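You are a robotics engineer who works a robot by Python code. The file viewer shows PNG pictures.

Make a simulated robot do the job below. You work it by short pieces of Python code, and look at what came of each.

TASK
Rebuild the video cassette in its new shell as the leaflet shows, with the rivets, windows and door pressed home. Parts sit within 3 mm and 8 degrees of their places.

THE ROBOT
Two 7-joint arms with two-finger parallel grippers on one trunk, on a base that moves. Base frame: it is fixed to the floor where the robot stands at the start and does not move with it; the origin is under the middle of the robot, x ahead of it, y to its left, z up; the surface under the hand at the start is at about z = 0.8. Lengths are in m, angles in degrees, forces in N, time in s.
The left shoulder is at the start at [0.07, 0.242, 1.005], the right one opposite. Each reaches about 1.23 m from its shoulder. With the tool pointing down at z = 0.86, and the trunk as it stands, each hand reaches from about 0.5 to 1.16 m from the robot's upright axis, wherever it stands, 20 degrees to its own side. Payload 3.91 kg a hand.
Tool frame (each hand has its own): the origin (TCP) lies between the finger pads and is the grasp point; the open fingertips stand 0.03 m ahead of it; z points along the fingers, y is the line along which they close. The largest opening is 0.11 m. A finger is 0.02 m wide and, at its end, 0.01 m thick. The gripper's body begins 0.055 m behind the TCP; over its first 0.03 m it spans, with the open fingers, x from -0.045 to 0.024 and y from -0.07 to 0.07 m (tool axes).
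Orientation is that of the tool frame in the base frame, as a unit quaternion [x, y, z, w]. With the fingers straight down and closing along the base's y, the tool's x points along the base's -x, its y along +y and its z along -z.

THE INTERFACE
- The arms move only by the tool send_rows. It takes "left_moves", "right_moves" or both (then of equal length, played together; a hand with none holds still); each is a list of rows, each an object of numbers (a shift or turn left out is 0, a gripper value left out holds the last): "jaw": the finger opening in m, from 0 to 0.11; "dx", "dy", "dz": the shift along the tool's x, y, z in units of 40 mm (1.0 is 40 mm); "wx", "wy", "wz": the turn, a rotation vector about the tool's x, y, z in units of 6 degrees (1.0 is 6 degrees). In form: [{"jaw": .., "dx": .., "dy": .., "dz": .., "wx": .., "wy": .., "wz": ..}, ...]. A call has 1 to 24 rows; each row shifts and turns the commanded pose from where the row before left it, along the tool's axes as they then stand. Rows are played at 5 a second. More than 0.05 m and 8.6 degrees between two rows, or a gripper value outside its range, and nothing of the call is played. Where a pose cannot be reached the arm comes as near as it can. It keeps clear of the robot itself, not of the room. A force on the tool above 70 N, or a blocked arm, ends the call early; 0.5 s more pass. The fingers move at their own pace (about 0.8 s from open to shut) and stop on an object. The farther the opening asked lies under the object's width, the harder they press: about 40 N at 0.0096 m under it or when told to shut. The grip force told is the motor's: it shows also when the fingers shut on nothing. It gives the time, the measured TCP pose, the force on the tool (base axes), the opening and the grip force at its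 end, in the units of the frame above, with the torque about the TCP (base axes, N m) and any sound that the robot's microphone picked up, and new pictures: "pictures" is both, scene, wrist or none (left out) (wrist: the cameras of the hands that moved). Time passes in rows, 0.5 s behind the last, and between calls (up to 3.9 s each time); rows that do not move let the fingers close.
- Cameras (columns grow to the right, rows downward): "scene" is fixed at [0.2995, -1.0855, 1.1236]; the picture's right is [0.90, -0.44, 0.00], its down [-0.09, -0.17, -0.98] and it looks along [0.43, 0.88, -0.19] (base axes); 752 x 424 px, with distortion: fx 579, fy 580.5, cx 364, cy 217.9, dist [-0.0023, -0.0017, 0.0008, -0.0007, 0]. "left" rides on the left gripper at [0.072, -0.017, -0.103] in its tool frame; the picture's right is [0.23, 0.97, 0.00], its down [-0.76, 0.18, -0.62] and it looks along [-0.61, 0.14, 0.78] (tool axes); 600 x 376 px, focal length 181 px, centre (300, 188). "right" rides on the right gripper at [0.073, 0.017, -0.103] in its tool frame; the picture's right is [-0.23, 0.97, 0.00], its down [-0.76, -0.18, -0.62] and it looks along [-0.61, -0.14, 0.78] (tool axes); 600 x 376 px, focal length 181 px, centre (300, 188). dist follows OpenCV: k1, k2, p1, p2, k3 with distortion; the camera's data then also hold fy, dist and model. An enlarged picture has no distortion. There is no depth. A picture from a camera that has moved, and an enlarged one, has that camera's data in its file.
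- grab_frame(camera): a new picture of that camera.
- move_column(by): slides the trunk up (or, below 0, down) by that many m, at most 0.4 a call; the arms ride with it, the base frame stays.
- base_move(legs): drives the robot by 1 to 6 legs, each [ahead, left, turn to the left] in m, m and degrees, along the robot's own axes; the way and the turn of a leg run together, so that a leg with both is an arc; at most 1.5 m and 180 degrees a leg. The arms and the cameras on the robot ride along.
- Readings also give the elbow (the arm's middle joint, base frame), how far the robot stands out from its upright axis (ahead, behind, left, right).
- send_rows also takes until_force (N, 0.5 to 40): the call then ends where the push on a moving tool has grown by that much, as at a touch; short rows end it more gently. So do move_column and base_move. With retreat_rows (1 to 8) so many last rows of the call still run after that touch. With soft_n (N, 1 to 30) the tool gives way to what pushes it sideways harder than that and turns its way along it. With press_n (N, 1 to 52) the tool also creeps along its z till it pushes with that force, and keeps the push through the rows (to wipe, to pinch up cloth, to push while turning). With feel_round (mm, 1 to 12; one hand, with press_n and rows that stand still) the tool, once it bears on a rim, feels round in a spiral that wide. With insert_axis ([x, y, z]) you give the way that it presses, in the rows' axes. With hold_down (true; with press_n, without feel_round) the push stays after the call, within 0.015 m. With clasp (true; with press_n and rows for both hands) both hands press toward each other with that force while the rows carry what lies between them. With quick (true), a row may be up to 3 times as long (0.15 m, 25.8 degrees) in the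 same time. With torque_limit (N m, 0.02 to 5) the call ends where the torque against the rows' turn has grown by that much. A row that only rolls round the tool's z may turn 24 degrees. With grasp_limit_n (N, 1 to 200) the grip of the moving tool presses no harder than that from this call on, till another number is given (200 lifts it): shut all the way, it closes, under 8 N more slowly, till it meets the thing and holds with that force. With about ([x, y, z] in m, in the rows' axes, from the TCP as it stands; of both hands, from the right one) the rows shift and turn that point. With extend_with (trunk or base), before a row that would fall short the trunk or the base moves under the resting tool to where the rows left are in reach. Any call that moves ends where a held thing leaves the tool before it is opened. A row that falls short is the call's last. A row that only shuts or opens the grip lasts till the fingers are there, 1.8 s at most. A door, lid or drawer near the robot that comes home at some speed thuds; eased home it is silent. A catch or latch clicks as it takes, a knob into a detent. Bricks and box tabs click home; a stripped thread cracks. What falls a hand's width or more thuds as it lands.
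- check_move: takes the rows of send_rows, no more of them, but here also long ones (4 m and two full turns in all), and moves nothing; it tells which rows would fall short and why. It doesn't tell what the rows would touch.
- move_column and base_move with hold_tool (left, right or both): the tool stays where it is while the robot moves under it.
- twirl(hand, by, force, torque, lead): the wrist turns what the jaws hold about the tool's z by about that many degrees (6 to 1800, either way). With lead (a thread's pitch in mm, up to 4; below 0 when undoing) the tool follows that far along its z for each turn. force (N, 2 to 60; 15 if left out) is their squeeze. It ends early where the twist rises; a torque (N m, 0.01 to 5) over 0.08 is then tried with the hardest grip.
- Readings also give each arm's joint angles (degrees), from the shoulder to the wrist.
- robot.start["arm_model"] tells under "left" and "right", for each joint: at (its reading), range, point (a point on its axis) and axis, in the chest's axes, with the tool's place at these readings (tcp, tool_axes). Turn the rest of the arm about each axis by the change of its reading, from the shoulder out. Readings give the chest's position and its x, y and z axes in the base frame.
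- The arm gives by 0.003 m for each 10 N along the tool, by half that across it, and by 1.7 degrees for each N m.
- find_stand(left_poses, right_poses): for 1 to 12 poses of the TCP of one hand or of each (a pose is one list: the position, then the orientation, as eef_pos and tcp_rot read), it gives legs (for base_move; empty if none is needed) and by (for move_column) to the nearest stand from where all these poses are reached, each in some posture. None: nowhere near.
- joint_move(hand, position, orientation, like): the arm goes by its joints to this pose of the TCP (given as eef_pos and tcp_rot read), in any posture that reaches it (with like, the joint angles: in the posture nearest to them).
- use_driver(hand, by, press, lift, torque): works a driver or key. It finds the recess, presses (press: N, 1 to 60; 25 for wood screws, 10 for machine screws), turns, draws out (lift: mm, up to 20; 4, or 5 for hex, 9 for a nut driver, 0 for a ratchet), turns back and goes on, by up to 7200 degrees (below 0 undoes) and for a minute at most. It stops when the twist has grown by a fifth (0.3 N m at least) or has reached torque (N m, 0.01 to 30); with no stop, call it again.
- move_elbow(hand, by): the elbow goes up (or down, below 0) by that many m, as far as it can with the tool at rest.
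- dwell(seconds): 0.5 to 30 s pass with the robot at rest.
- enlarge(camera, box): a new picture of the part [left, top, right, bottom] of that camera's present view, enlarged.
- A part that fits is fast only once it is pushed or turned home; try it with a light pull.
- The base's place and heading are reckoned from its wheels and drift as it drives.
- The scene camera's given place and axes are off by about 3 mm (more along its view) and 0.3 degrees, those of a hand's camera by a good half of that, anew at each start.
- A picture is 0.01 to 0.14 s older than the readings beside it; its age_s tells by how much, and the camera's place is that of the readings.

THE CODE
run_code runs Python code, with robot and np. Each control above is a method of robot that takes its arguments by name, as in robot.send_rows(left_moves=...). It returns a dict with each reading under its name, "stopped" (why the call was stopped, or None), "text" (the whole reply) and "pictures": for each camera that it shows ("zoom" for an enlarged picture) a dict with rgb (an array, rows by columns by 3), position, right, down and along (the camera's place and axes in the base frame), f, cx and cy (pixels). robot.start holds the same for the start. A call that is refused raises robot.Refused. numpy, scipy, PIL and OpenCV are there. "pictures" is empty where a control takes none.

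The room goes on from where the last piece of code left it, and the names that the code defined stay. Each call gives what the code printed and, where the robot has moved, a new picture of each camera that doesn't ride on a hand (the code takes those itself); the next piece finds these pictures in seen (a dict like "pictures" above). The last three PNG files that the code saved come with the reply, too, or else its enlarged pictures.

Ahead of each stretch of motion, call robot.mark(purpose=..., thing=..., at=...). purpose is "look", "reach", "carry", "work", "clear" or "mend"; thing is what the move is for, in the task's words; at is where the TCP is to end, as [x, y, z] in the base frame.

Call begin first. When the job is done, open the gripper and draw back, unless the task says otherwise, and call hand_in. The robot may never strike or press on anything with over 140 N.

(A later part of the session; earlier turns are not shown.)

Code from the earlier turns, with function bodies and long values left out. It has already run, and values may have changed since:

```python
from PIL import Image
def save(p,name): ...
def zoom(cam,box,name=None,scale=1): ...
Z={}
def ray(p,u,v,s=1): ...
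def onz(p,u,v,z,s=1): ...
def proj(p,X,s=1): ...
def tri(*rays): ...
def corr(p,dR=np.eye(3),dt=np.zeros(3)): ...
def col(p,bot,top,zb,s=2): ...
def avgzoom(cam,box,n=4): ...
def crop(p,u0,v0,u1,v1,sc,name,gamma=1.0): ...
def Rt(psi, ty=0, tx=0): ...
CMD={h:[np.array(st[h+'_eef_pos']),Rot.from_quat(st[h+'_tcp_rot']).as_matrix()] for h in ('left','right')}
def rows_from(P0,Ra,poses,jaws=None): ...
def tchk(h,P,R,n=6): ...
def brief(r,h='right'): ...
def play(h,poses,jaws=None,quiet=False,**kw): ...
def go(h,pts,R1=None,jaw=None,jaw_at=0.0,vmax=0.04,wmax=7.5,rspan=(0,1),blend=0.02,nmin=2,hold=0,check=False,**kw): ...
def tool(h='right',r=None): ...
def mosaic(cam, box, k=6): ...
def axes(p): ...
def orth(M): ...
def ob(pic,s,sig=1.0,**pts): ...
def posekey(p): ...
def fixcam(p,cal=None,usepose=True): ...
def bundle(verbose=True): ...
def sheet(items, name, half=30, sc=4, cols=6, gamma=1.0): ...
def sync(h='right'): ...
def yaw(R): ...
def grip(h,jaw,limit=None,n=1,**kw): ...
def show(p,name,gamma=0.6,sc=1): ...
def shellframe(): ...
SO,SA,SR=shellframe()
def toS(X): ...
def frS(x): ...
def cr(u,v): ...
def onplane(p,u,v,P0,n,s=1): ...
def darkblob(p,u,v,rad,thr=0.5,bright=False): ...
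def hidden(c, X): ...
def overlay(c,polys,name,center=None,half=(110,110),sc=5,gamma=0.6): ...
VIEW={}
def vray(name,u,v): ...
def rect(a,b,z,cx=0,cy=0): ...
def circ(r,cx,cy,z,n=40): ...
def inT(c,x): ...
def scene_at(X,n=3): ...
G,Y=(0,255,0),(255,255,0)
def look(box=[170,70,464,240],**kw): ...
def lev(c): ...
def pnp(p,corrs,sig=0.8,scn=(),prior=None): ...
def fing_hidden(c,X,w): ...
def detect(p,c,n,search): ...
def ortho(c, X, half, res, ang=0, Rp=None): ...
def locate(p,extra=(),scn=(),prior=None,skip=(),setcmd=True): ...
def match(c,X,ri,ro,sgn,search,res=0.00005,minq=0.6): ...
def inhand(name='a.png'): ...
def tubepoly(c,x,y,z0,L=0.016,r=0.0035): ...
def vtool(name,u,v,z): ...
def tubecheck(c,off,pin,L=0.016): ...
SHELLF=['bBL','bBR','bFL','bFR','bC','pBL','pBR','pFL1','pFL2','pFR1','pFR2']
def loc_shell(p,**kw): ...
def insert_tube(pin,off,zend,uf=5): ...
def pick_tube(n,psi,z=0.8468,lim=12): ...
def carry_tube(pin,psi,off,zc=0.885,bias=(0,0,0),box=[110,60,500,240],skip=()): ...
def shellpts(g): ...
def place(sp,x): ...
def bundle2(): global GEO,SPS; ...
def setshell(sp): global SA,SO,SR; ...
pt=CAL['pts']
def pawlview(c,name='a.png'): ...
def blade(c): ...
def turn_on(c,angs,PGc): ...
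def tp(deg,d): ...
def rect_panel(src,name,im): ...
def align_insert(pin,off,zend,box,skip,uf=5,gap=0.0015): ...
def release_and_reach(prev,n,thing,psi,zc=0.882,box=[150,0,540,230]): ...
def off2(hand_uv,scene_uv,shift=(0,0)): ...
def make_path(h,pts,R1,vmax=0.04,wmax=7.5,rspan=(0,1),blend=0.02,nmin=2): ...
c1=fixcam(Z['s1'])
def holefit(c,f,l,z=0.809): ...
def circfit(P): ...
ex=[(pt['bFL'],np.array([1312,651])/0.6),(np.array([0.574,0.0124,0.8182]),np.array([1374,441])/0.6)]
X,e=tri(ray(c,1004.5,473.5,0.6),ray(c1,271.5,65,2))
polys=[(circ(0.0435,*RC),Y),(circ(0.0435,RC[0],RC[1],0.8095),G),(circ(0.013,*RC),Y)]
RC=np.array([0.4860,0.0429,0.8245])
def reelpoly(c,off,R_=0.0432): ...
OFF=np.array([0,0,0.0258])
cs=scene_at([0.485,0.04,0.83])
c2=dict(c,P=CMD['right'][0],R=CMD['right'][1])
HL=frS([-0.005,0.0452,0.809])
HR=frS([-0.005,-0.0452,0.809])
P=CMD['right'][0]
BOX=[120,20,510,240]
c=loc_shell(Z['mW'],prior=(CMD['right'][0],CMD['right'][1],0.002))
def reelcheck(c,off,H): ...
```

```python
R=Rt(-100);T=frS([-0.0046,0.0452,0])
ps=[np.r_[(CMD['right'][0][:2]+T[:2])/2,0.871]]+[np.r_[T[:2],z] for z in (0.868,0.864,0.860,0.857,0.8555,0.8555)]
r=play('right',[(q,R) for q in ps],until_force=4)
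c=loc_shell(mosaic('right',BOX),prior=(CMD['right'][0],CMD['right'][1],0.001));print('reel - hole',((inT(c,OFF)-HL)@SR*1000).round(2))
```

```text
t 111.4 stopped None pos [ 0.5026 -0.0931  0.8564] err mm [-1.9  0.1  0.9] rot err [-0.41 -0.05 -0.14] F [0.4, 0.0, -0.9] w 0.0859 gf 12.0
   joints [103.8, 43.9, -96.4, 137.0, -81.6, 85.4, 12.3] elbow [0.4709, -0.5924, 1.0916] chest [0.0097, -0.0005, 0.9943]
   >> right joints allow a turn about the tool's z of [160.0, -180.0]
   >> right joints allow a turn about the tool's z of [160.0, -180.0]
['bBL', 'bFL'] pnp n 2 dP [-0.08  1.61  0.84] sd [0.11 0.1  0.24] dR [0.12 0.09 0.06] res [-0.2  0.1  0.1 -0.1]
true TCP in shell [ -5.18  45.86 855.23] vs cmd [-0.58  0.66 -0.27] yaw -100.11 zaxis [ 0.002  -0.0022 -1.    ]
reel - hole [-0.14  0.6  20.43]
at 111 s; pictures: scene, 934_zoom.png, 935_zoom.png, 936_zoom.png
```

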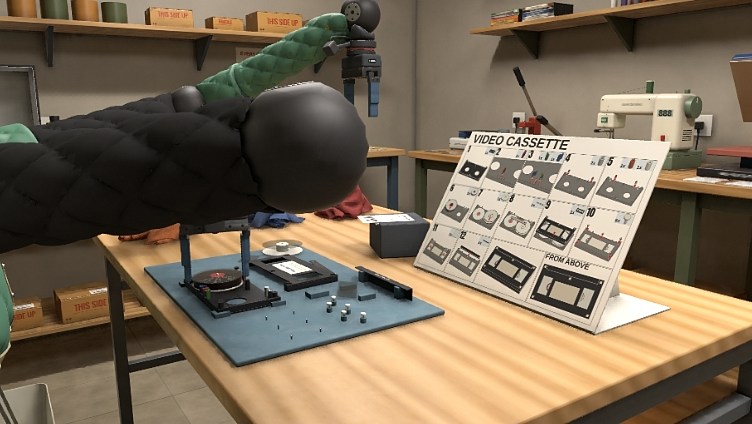

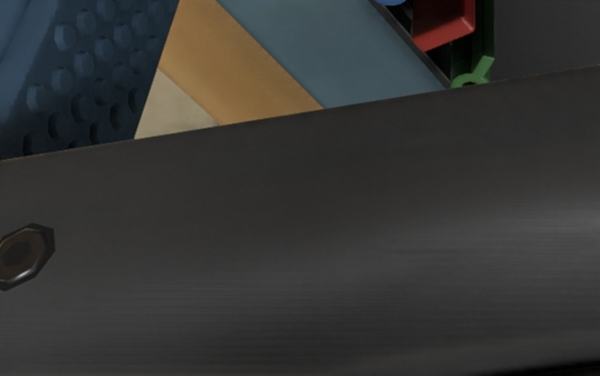

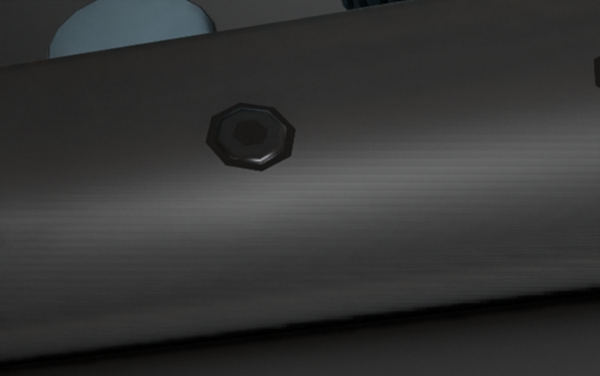

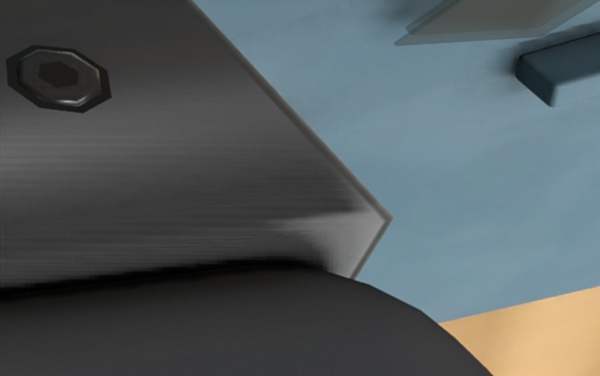

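```python
R=CMD['right'][1];T=frS([-0.005,0.0452,0])
ps=[np.r_[T[:2],z] for z in (0.854,0.8525,0.8512,0.8503,0.8503,0.8503)]
r=play('right',[(q,R) for q in ps],until_force=5)
Z['mX']=mosaic('right',BOX);c=loc_shell(Z['mX'],setcmd=False);reelcheck(c,OFF,HL)
```

```text
t 112.9 stopped None pos [ 0.5042 -0.0961  0.8519] err mm [ 0.1 -2.9  1.6] rot err [0.05 0.2  0.13] F [-0.7, -0.1, 1.2] w 0.0859 gf 11.9
   joints [103.3, 44.2, -96.5, 137.0, -82.0, 85.0, 12.1] elbow [0.4723, -0.5933, 1.0855] chest [0.0096, -0.0006, 0.9943]
   >> right joints allow a turn about the tool's z of [160.0, -180.0]
   >> right_mean force [-0.35, 0.22, 0.88]
   >> right joints allow a turn about the tool's z of [160.0, -180.0]
['bBL', 'bFL'] pnp n 2 dP [-2.07  2.83  0.1 ] sd [0.11 0.1  0.24] dR [ 0.04  0.04 -0.01] res [-0.2 -0.1 -0.   0. ]
true TCP in shell [ -4.91  44.99 851.33] vs cmd [ 0.09 -0.21  1.03] yaw -100.12 zaxis [-0.0012  0.002  -1.    ]
reel - hole [ 0.06 -0.15 16.53]
at 113 s; pictures: scene, a.png, b.png
```

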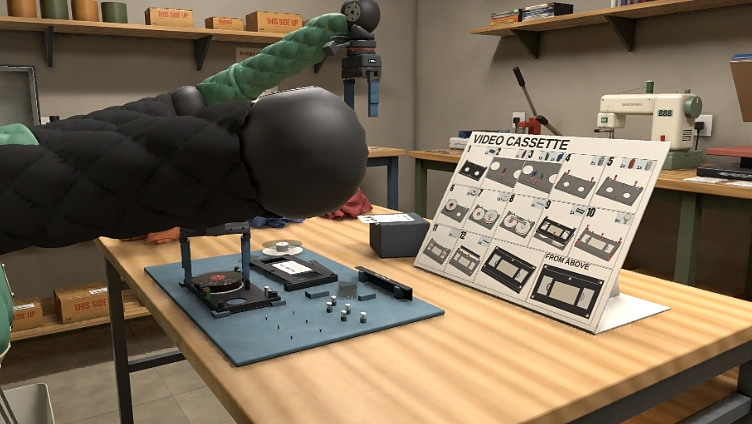

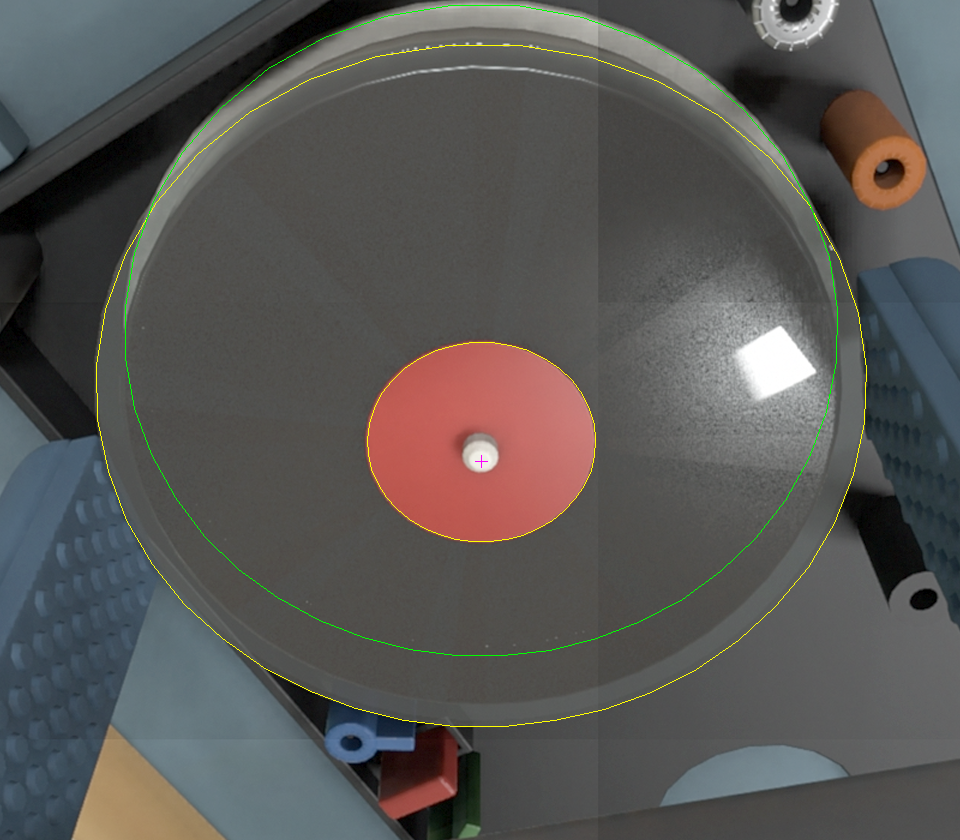

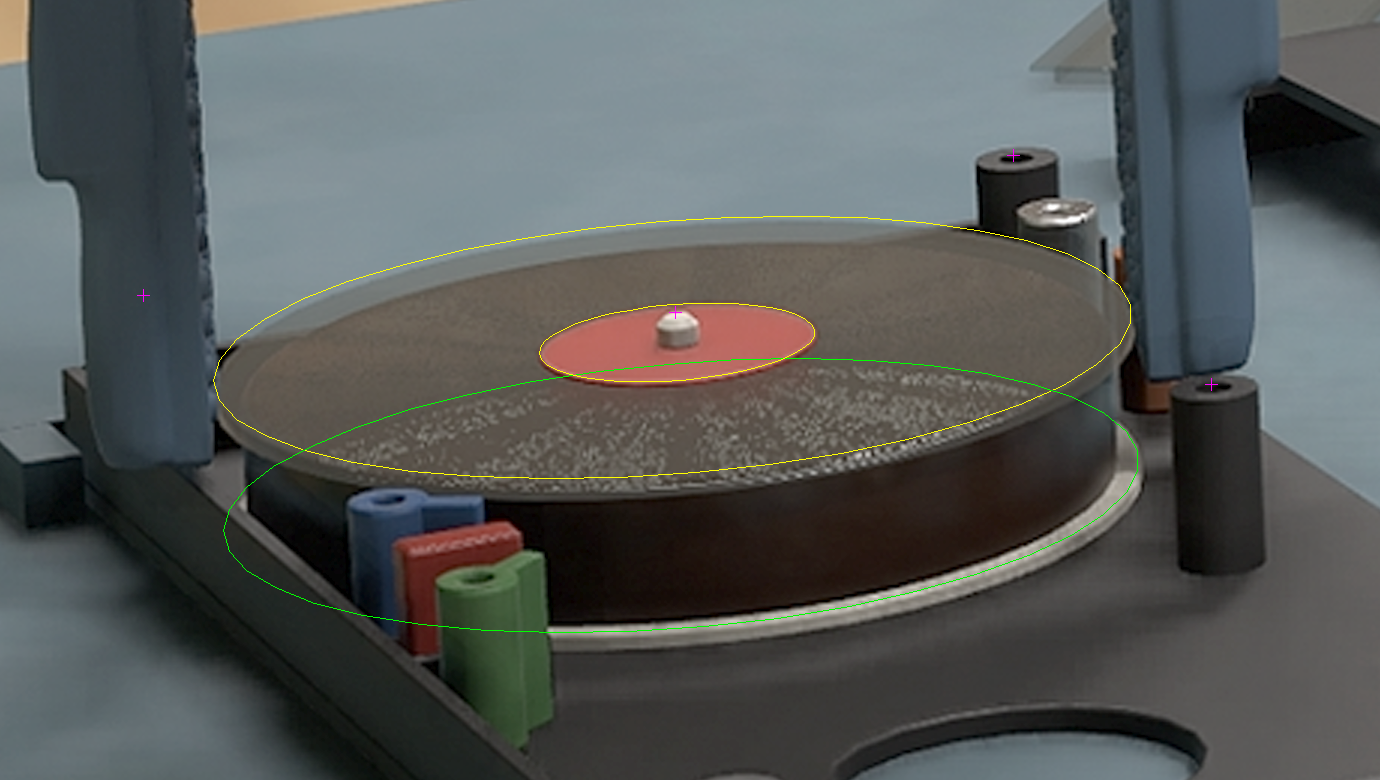

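```python
robot.mark(purpose='clear',thing='full reel',at=list(CMD['right'][0]))
r=grip('right',0.094,quiet=True)
robot.mark(purpose='reach',thing='empty reel',at=[0.6844,0.0932,0.8503])
P=CMD['right'][0]
r=go('right',[[P[0],P[1],0.888],[0.6844,0.0932,0.888],[0.6844,0.0932,0.870]],Rt(-62),jaw=0.102,jaw_at=0.15,rspan=(0.12,0.92),blend=0.018,hold=1)
Z['mY']=mosaic('right',[20,0,470,240]);show(Z['mY'],'a.png',0.8,0.65)
P,R=sync();c=fixcam(Z['mY']);print(P)
cs=scene_at([0.684,0.093,0.83]);show(cs,'b.png',0.8,2)
```

```text
t 117.8 stopped None pos [0.6838 0.0907 0.8712] err mm [-0.6 -2.5  1.2] rot err [-0.02 -0.26  0.15] F [-0.1, -0.4, 0.1] w 0.1017 gf 0.1
   joints [100.1, 21.1, -93.3, 105.2, -81.6, 87.8, -34.3] elbow [0.5801, -0.4012, 1.0828] chest [0.0127, -0.0001, 0.993]
   >> right joints allow a turn about the tool's z of [210.0, -130.0]
   >> right joints allow a turn about the tool's z of [210.0, -130.0]
[0.6849 0.0909 0.8709]
at 118 s; pictures: scene, a.png, b.png
```

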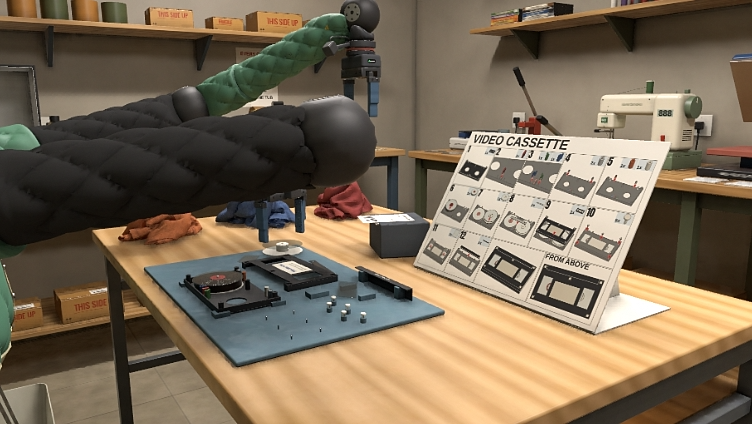

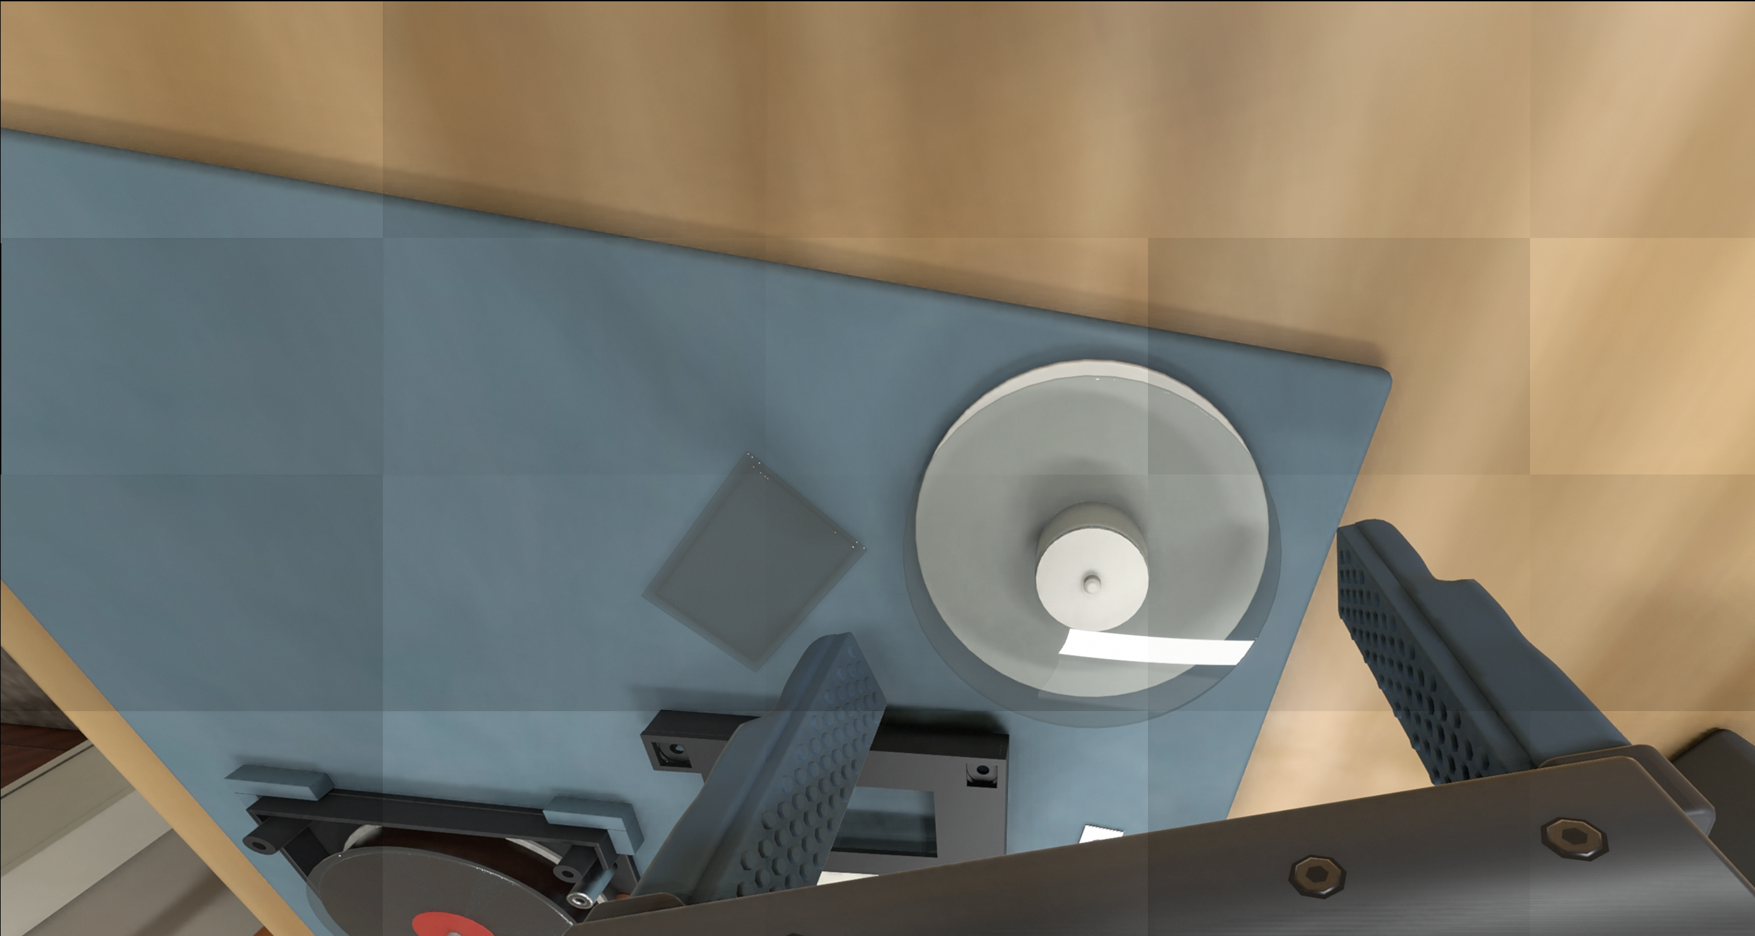

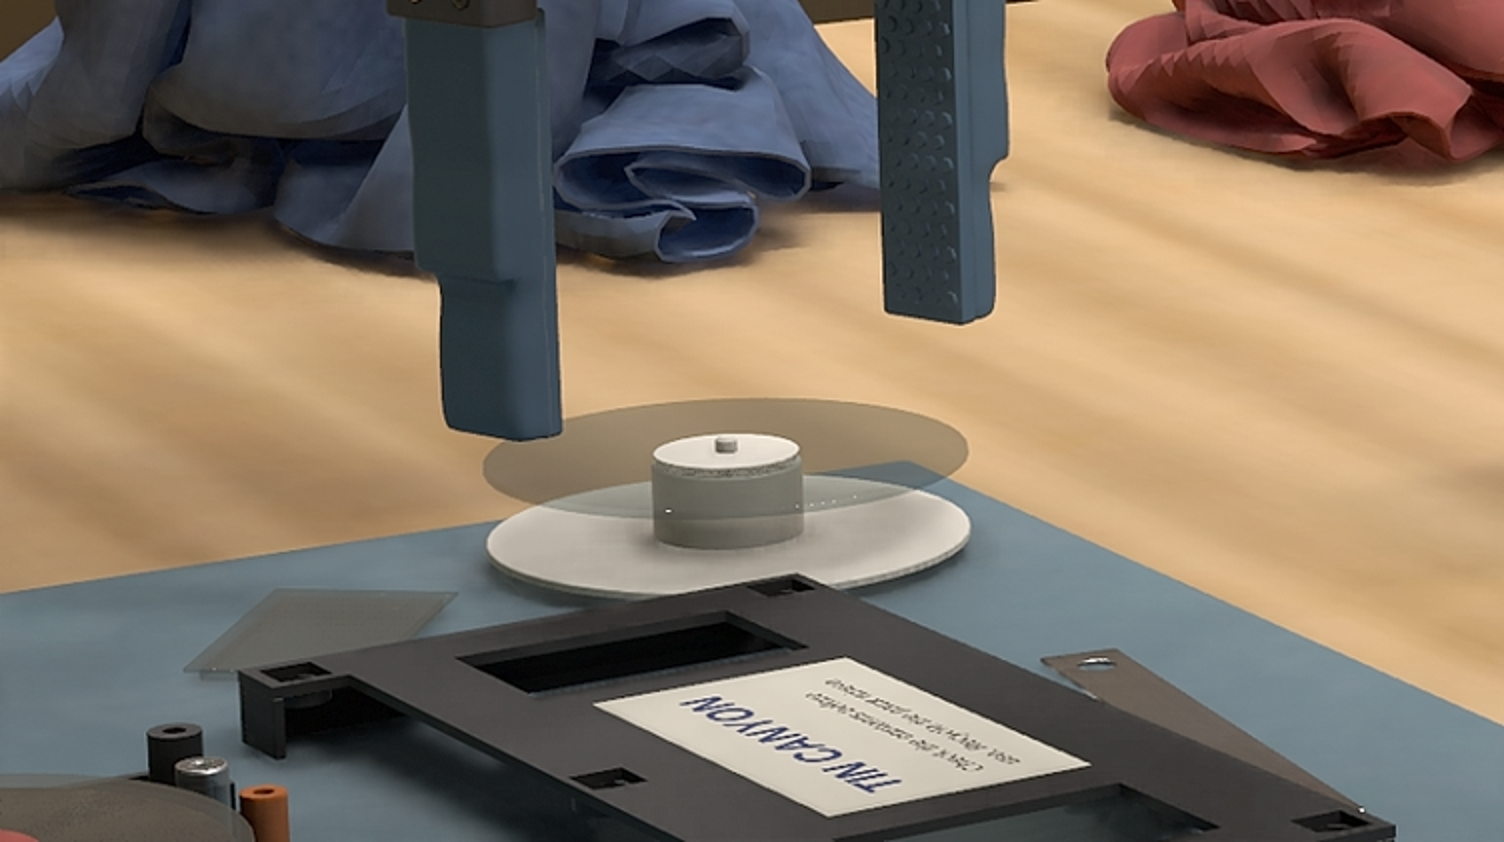

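```python
w=0.102
scn=[(cs,[0.0096,w/2+0.0005,0.0295],np.array([885,312])/2),(cs,[-0.0096,w/2+0.0005,0.0295],np.array([962,324])/2),(cs,[-0.0096,-w/2-0.0005,0.0295],np.array([562,433])/2)]
ex=[(pt['bBL'],np.array([260,845])/0.65),(pt['bFL'],np.array([568,874])/0.65)]
c=pnp(Z['mY'],ex,sig=1.5,scn=scn);print(c['P']);CMD['right']=[c['P'].copy(),c['R'].copy()]
X,e=tri(ray(c,1092,586,0.65),ray(cs,725,437,2));print('stud',X,e)
X2,e=tri(ray(c,1092,581,0.65),ray(cs,726,451,2));print('disc',X2,e)
W2=[]
for a,b in [((184,670),(641,595)),((278,588),(748,451)),((459,592),(866,548))]:
    X3,e=tri(ray(cs,*a,2),ray(c,*b,0.65));print(X3,e);W2.append(X3)
W2.append(onz(c,755,671,np.mean(W2,0)[2],0.65));print(W2[-1],np.linalg.norm(W2[0]-W2[1]),np.linalg.norm(W2[2]-W2[1]))
RC=(X+X2)/2
r=go('right',[[RC[0],RC[1],0.8503]],Rt(-62),jaw=0.096,vmax=0.008,hold=1,quiet=True)
r=grip('right',0.0,15)
Z['mV']=mosaic('right',[170,60,460,230]);c=fixcam(Z['mV'])
overlay(c,reelpoly(c,OFF),'a.png',half=(400,350),sc=1.2,gamma=0.9)
cs=scene_at(RC);c2=dict(c,P=CMD['right'][0],R=CMD['right'][1])
overlay(cs,reelpoly(c2,OFF)+[(inT(c2,[[0.01,sx*0.043,0.03],[-0.01,sx*0.043,0.03]]),(255,0,255)) for sx in(-1,1)],'b.png',half=(180,100),sc=3.5,gamma=0.8)
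```

```text
pnp n 2 dP [-0.2  -0.05 -0.96] sd [0.21 0.47 0.14] dR [-0.01  0.11 -0.28] res [-0.9  0.6  0.1 -0.9 -0.2 -0.2 -0.1  0.8 -0.3 -1.5]
[0.6847 0.0909 0.8699]
stud [0.684  0.0928 0.8276] [0.01, 0.01]
disc [0.684  0.0927 0.825 ] [0.04, 0.04]
[0.5742 0.0514 0.8085] [0.07, 0.07]
[0.6024 0.0963 0.8087] [0.11, 0.11]
[0.6299 0.0793 0.8086] [0.15, 0.15]
[0.6019 0.0345 0.8086] 0.05301185521715765 0.03232087820912057
t 121.1 stopped None pos [0.6838 0.0933 0.8515] err mm [-0.2  0.5  1.2] rot err [-0.    0.   -0.01] F [-0.2, 0.7, 0.6] w 0.0855 gf 12.4
   joints [99.0, 20.8, -94.6, 105.4, -82.9, 86.5, -34.1] elbow [0.5816, -0.3996, 1.0767] chest [0.0122, 0.0013, 0.9963]
   >> right joints allow a turn about the tool's z of [210.0, -130.0]
   >> right_mean force [-0.03, -0.08, 0.23]
   >> right joints allow a turn about the tool's z of [210.0, -130.0]
at 121 s; pictures: scene, a.png, b.png
```

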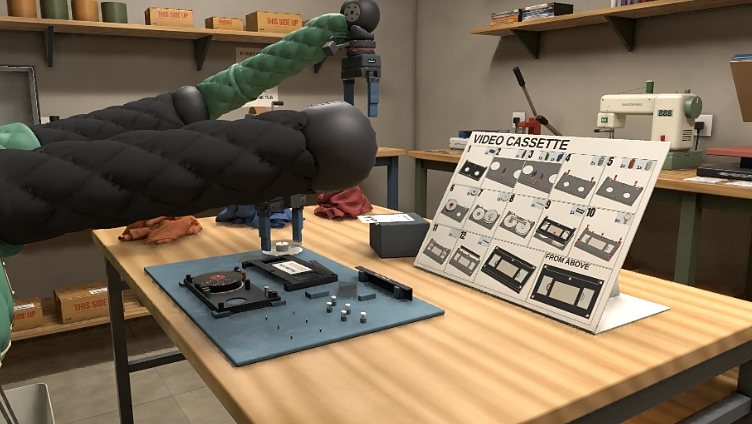

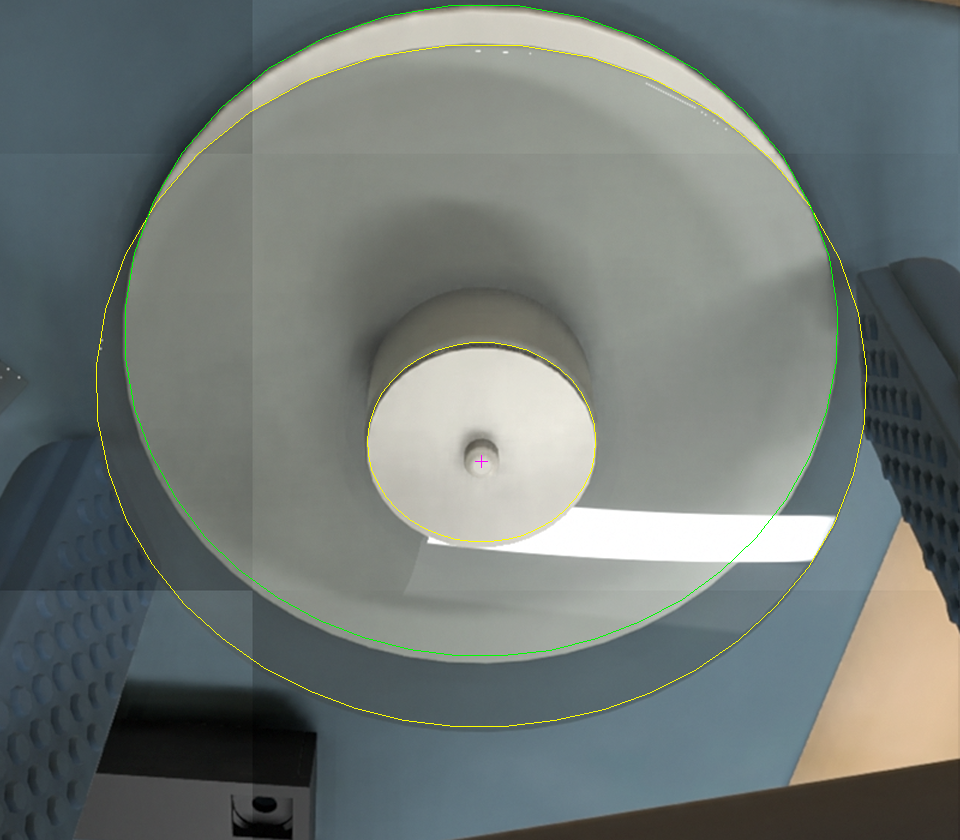

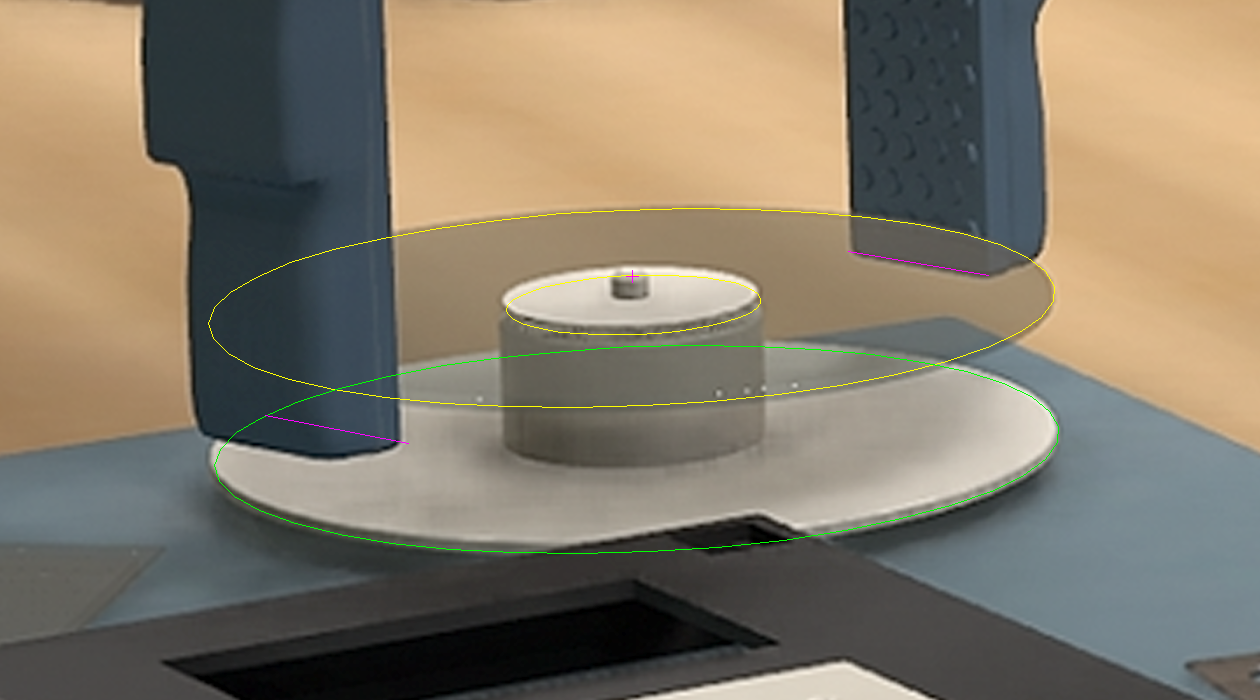

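```python
OFF=np.array([-0.0002,0,0.0255])
robot.mark(purpose='carry',thing='empty reel',at=[HR[0],HR[1],0.851])
P=CMD['right'][0]
r=go('right',[[P[0],P[1],0.888],[HR[0]+0.001,HR[1]+0.001,0.888],[HR[0]+0.001,HR[1]+0.001,0.8725]],Rt(-62),blend=0.015,vmax=0.04,hold=1)
BOX=[80,0,520,240]
Z['mZ']=mosaic('right',BOX);show(Z['mZ'],'c.png',0.7,0.6)
c=loc_shell(Z['mZ'],prior=(CMD['right'][0],CMD['right'][1],0.002));reelcheck(c,OFF,HR)
```

```text
t 125.6 stopped None pos [ 0.5157 -0.183   0.8733] err mm [ 0.7 -0.9  0.8] rot err [0.06 0.1  0.25] F [0.3, 0.2, 0.4] w 0.0855 gf 12.1
   joints [101.8, 56.0, -92.6, 137.8, -80.7, 89.9, -36.5] elbow [0.3977, -0.6691, 1.0639] chest [0.0094, -0.0011, 0.997]
   >> right joints allow a turn about the tool's z of [210.0, -130.0]
   >> right joints allow a turn about the tool's z of [210.0, -130.0]
['bFR', 'bC'] pnp n 2 dP [-1.8   1.39 -1.7 ] sd [0.2  0.16 0.42] dR [ 0.    0.05 -0.  ] res [-0.1 -0.3 -0.1 -0.1]
true TCP in shell [ -3.17 -43.31 873.05] vs cmd [0.73 1.01 0.55] yaw -61.83 zaxis [-0.0033  0.0042 -1.    ]
reel - hole [ 1.84  1.82 38.55]
at 126 s; pictures: scene, c.png, a.png, b.png
```

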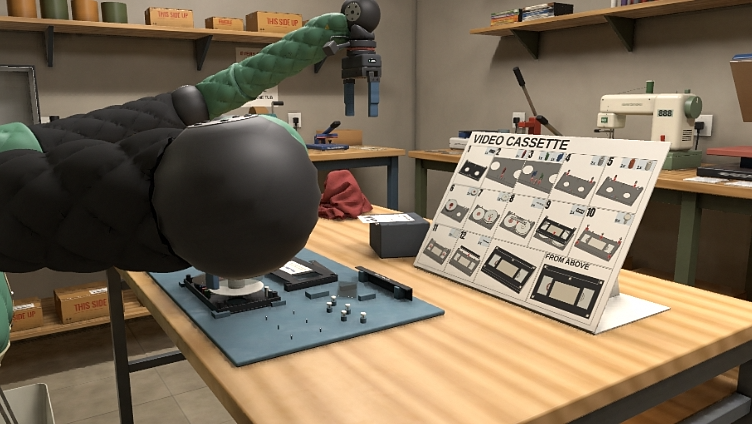

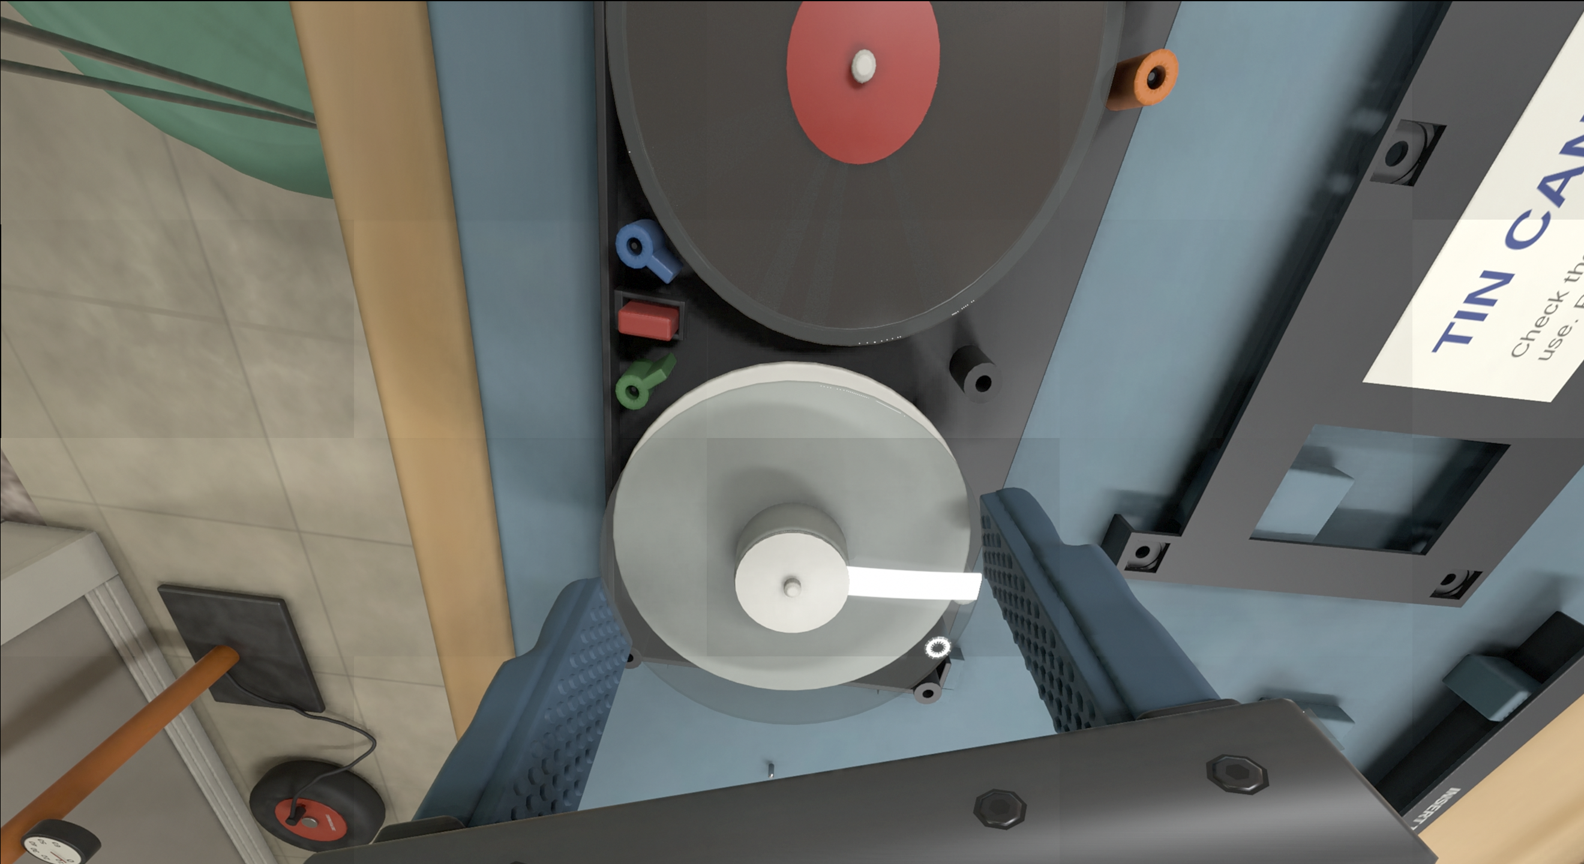

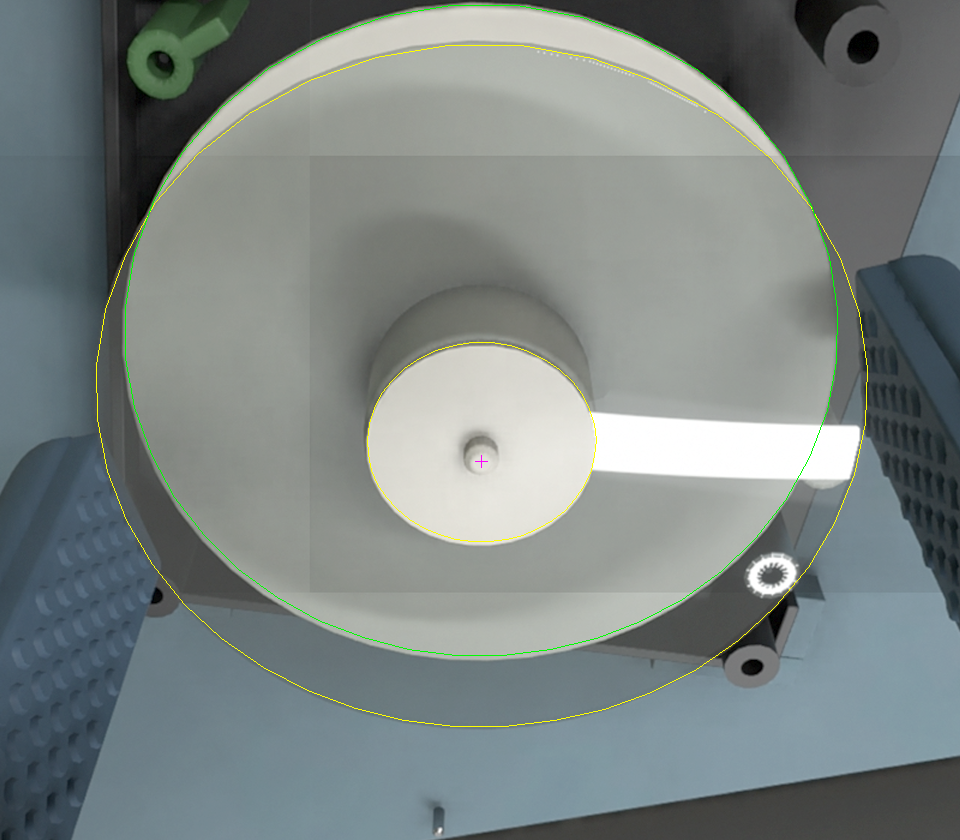

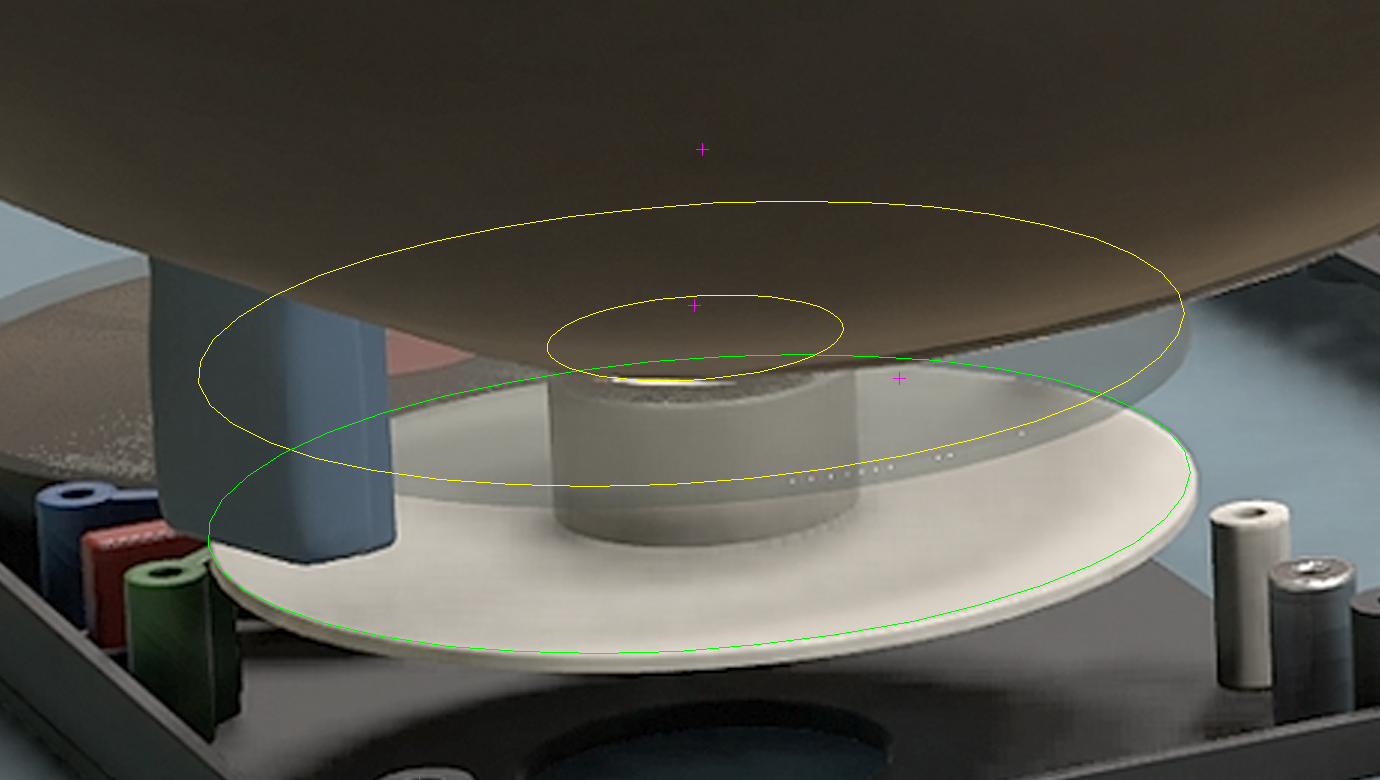

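```python
R=Rt(-62);T=frS([-0.0048,-0.0452,0])-R@OFF
ps=[np.r_[(CMD['right'][0][:2]+T[:2])/2,0.872]]+[np.r_[T[:2],z] for z in (0.8695,0.865,0.860,0.857,0.8555,0.8555)]
r=play('right',[(q,R) for q in ps],until_force=4)
p=mosaic('right',BOX);c=loc_shell(p,prior=(CMD['right'][0],CMD['right'][1],0.001));e=(inT(c,OFF)-HR)@SR;print('reel - hole',(e*1000).round(2))
if not r['stopped'] and np.linalg.norm(e[:2])<0.0015:
    R=CMD['right'][1];T=HR-R@OFF
    ps=[np.r_[T[:2],z] for z in (0.854,0.8525,0.851,0.8499,0.8499,0.8499)]
    r=play('right',[(q,R) for q in ps],until_force=5)
    p=mosaic('right',BOX);c=loc_shell(p,setcmd=False)
reelcheck(c,OFF,HR);pawlview(c,'c.png');Z['mZ2']=p
```

```text
t 127.2 stopped None pos [ 0.5133 -0.186   0.8542] err mm [-0.8 -3.1 -1.3] rot err [-0.14 -0.45 -0.01] F [0.8, -0.7, -0.3] w 0.0855 gf 12.0
   joints [100.9, 56.3, -94.3, 138.5, -83.3, 88.7, -36.2] elbow [0.3943, -0.6723, 1.0575] chest [0.0093, -0.001, 0.9975]
   >> right joints allow a turn about the tool's z of [210.0, -130.0]
   >> right joints allow a turn about the tool's z of [210.0, -130.0]
['bC'] pnp n 1 dP [-1.3   0.83  0.2 ] sd [0.3  0.17 0.62] dR [-0.04  0.1   0.03] res [-0.1 -0.2]
true TCP in shell [ -4.94 -44.93 853.24] vs cmd [-0.06  0.08 -2.26] yaw -61.84 zaxis [ 0.0023  0.0014 -1.    ]
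reel - hole [ 0.2   0.11 18.74]
t 128.6 stopped None pos [ 0.5126 -0.1864  0.8523] err mm [-1.3 -3.5  2.4] rot err [-0.2  -0.07 -0.  ] F [0.6, 1.1, -0.5] w 0.0855 gf 11.5
   joints [100.7, 56.4, -94.4, 138.6, -83.5, 88.6, -36.3] elbow [0.3974, -0.6719, 1.055] chest [0.0093, -0.0009, 0.9975]
   >> right joints allow a turn about the tool's z of [210.0, -130.0]
   >> right_mean force [-0.09, 0.46, 0.64]
   >> right joints allow a turn about the tool's z of [210.0, -130.0]
['bC'] pnp n 1 dP [-0.51  2.22 -0.43] sd [0.34 0.19 0.7 ] dR [0.01 0.03 0.07] res [-0.  -0.2]
true TCP in shell [ -5.75 -45.59 852.46] vs cmd [-0.61 -0.54  2.56] yaw -61.73 zaxis [ 0.0024  0.0026 -1.    ]
reel - hole [-0.61 -0.51 17.96]
at 129 s; pictures: scene, a.png, b.png, c.png
```

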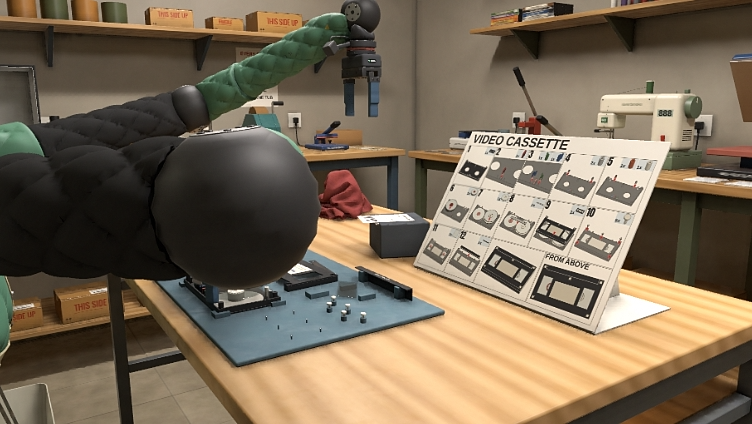

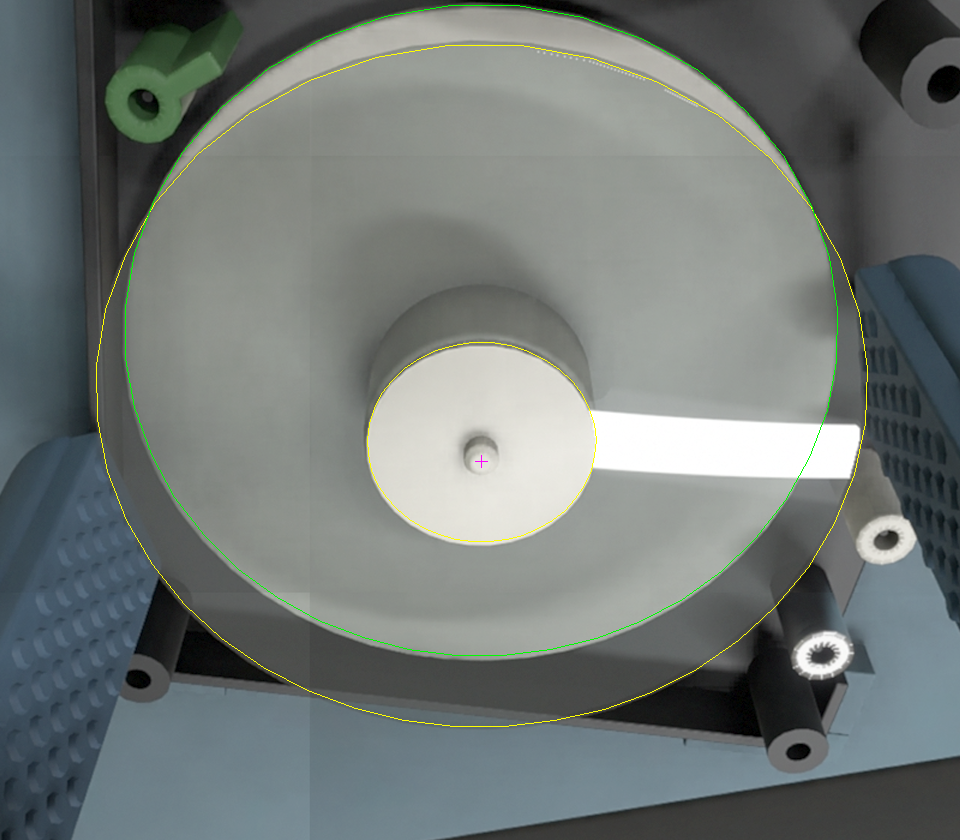

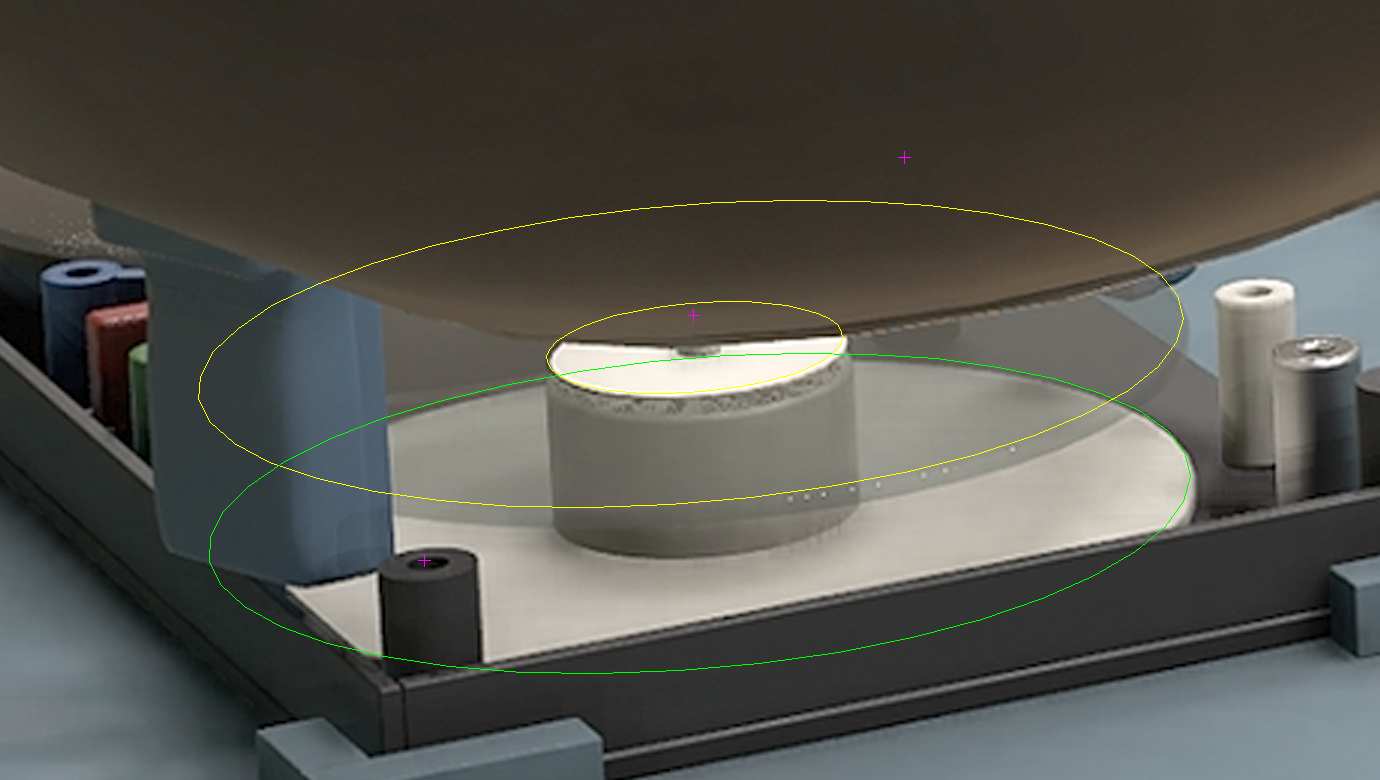

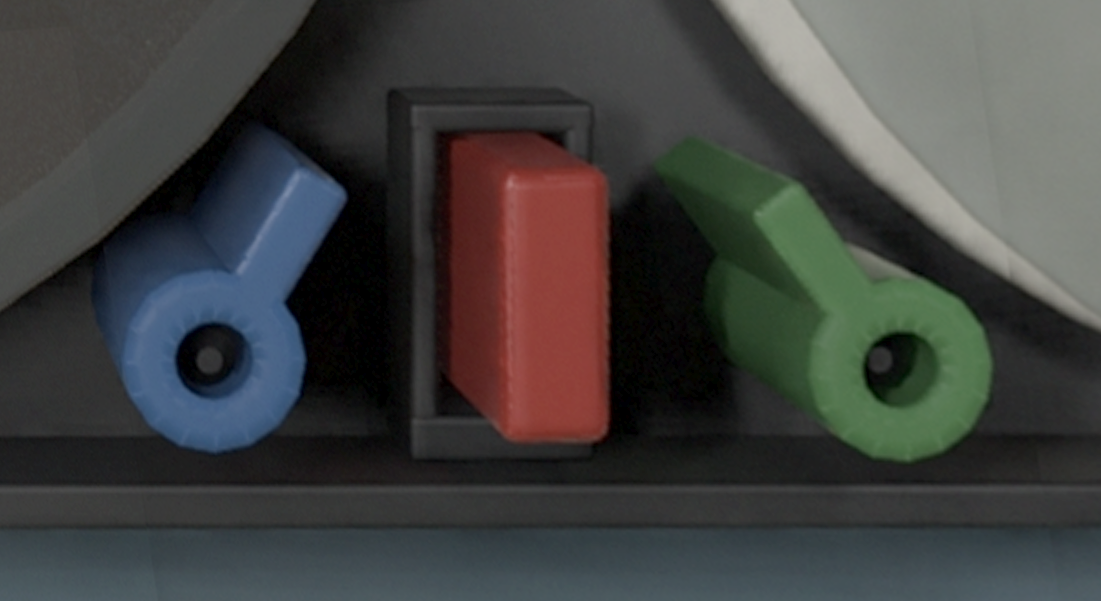

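```python
def vpx(name,u,v):
    c_,u0,v0,sc=VIEW[name];return np.array([u0+u/sc,v0+v/sc])
ex=[(pt['bBR'],vpx('a.png',139,679)),(pt['bFR'],vpx('a.png',798,751))]
c=loc_shell(Z['mZ2'],extra=ex,setcmd=False);print('reel - hole',((inT(c,OFF)-HR)@SR*1000).round(2))
for n in ('bBR','bFR'): print(n,hidden(c,pt[n]),fing_hidden(c,pt[n],0.0855),match(c,pt[n],0.0017,0.0033,-1,0.001,minq=0.3))
def hidden(c,X):
    q=c['R'].T@(np.array(X)-c['P']);o=c['R'].T@(c['position']-c['P'])
    t=(-0.055-o[2])/(q[2]-o[2]);s=o+t*(q-o)
    return s[0]<0.0235 and abs(s[1])<0.07
_fh=fing_hidden
def fing_hidden(c,X,w): return False
Image.fromarray(np.zeros((8,8,3),np.uint8)).save('z.png')
```

```text
['bC'] pnp n 3 dP [-0.62  2.27 -0.47] sd [0.13 0.11 0.2 ] dR [ 0.04 -0.05 -0.01] res [-0.2 -0.3  0.3  0.1 -0.1 -0.1]
true TCP in shell [ -5.85 -45.52 852.41] vs cmd [-0.72 -0.48  2.51] yaw -61.81 zaxis [ 0.0037  0.003  -1.    ]
reel - hole [-0.68 -0.44 17.91]
bBR False True (array([ 0.4792, -0.2289,  0.8264]), np.float32(0.98831785))
bFR True False (array([ 0.568 , -0.2191,  0.8264]), np.float32(0.98949194))
at 129 s; pictures: z.png
```

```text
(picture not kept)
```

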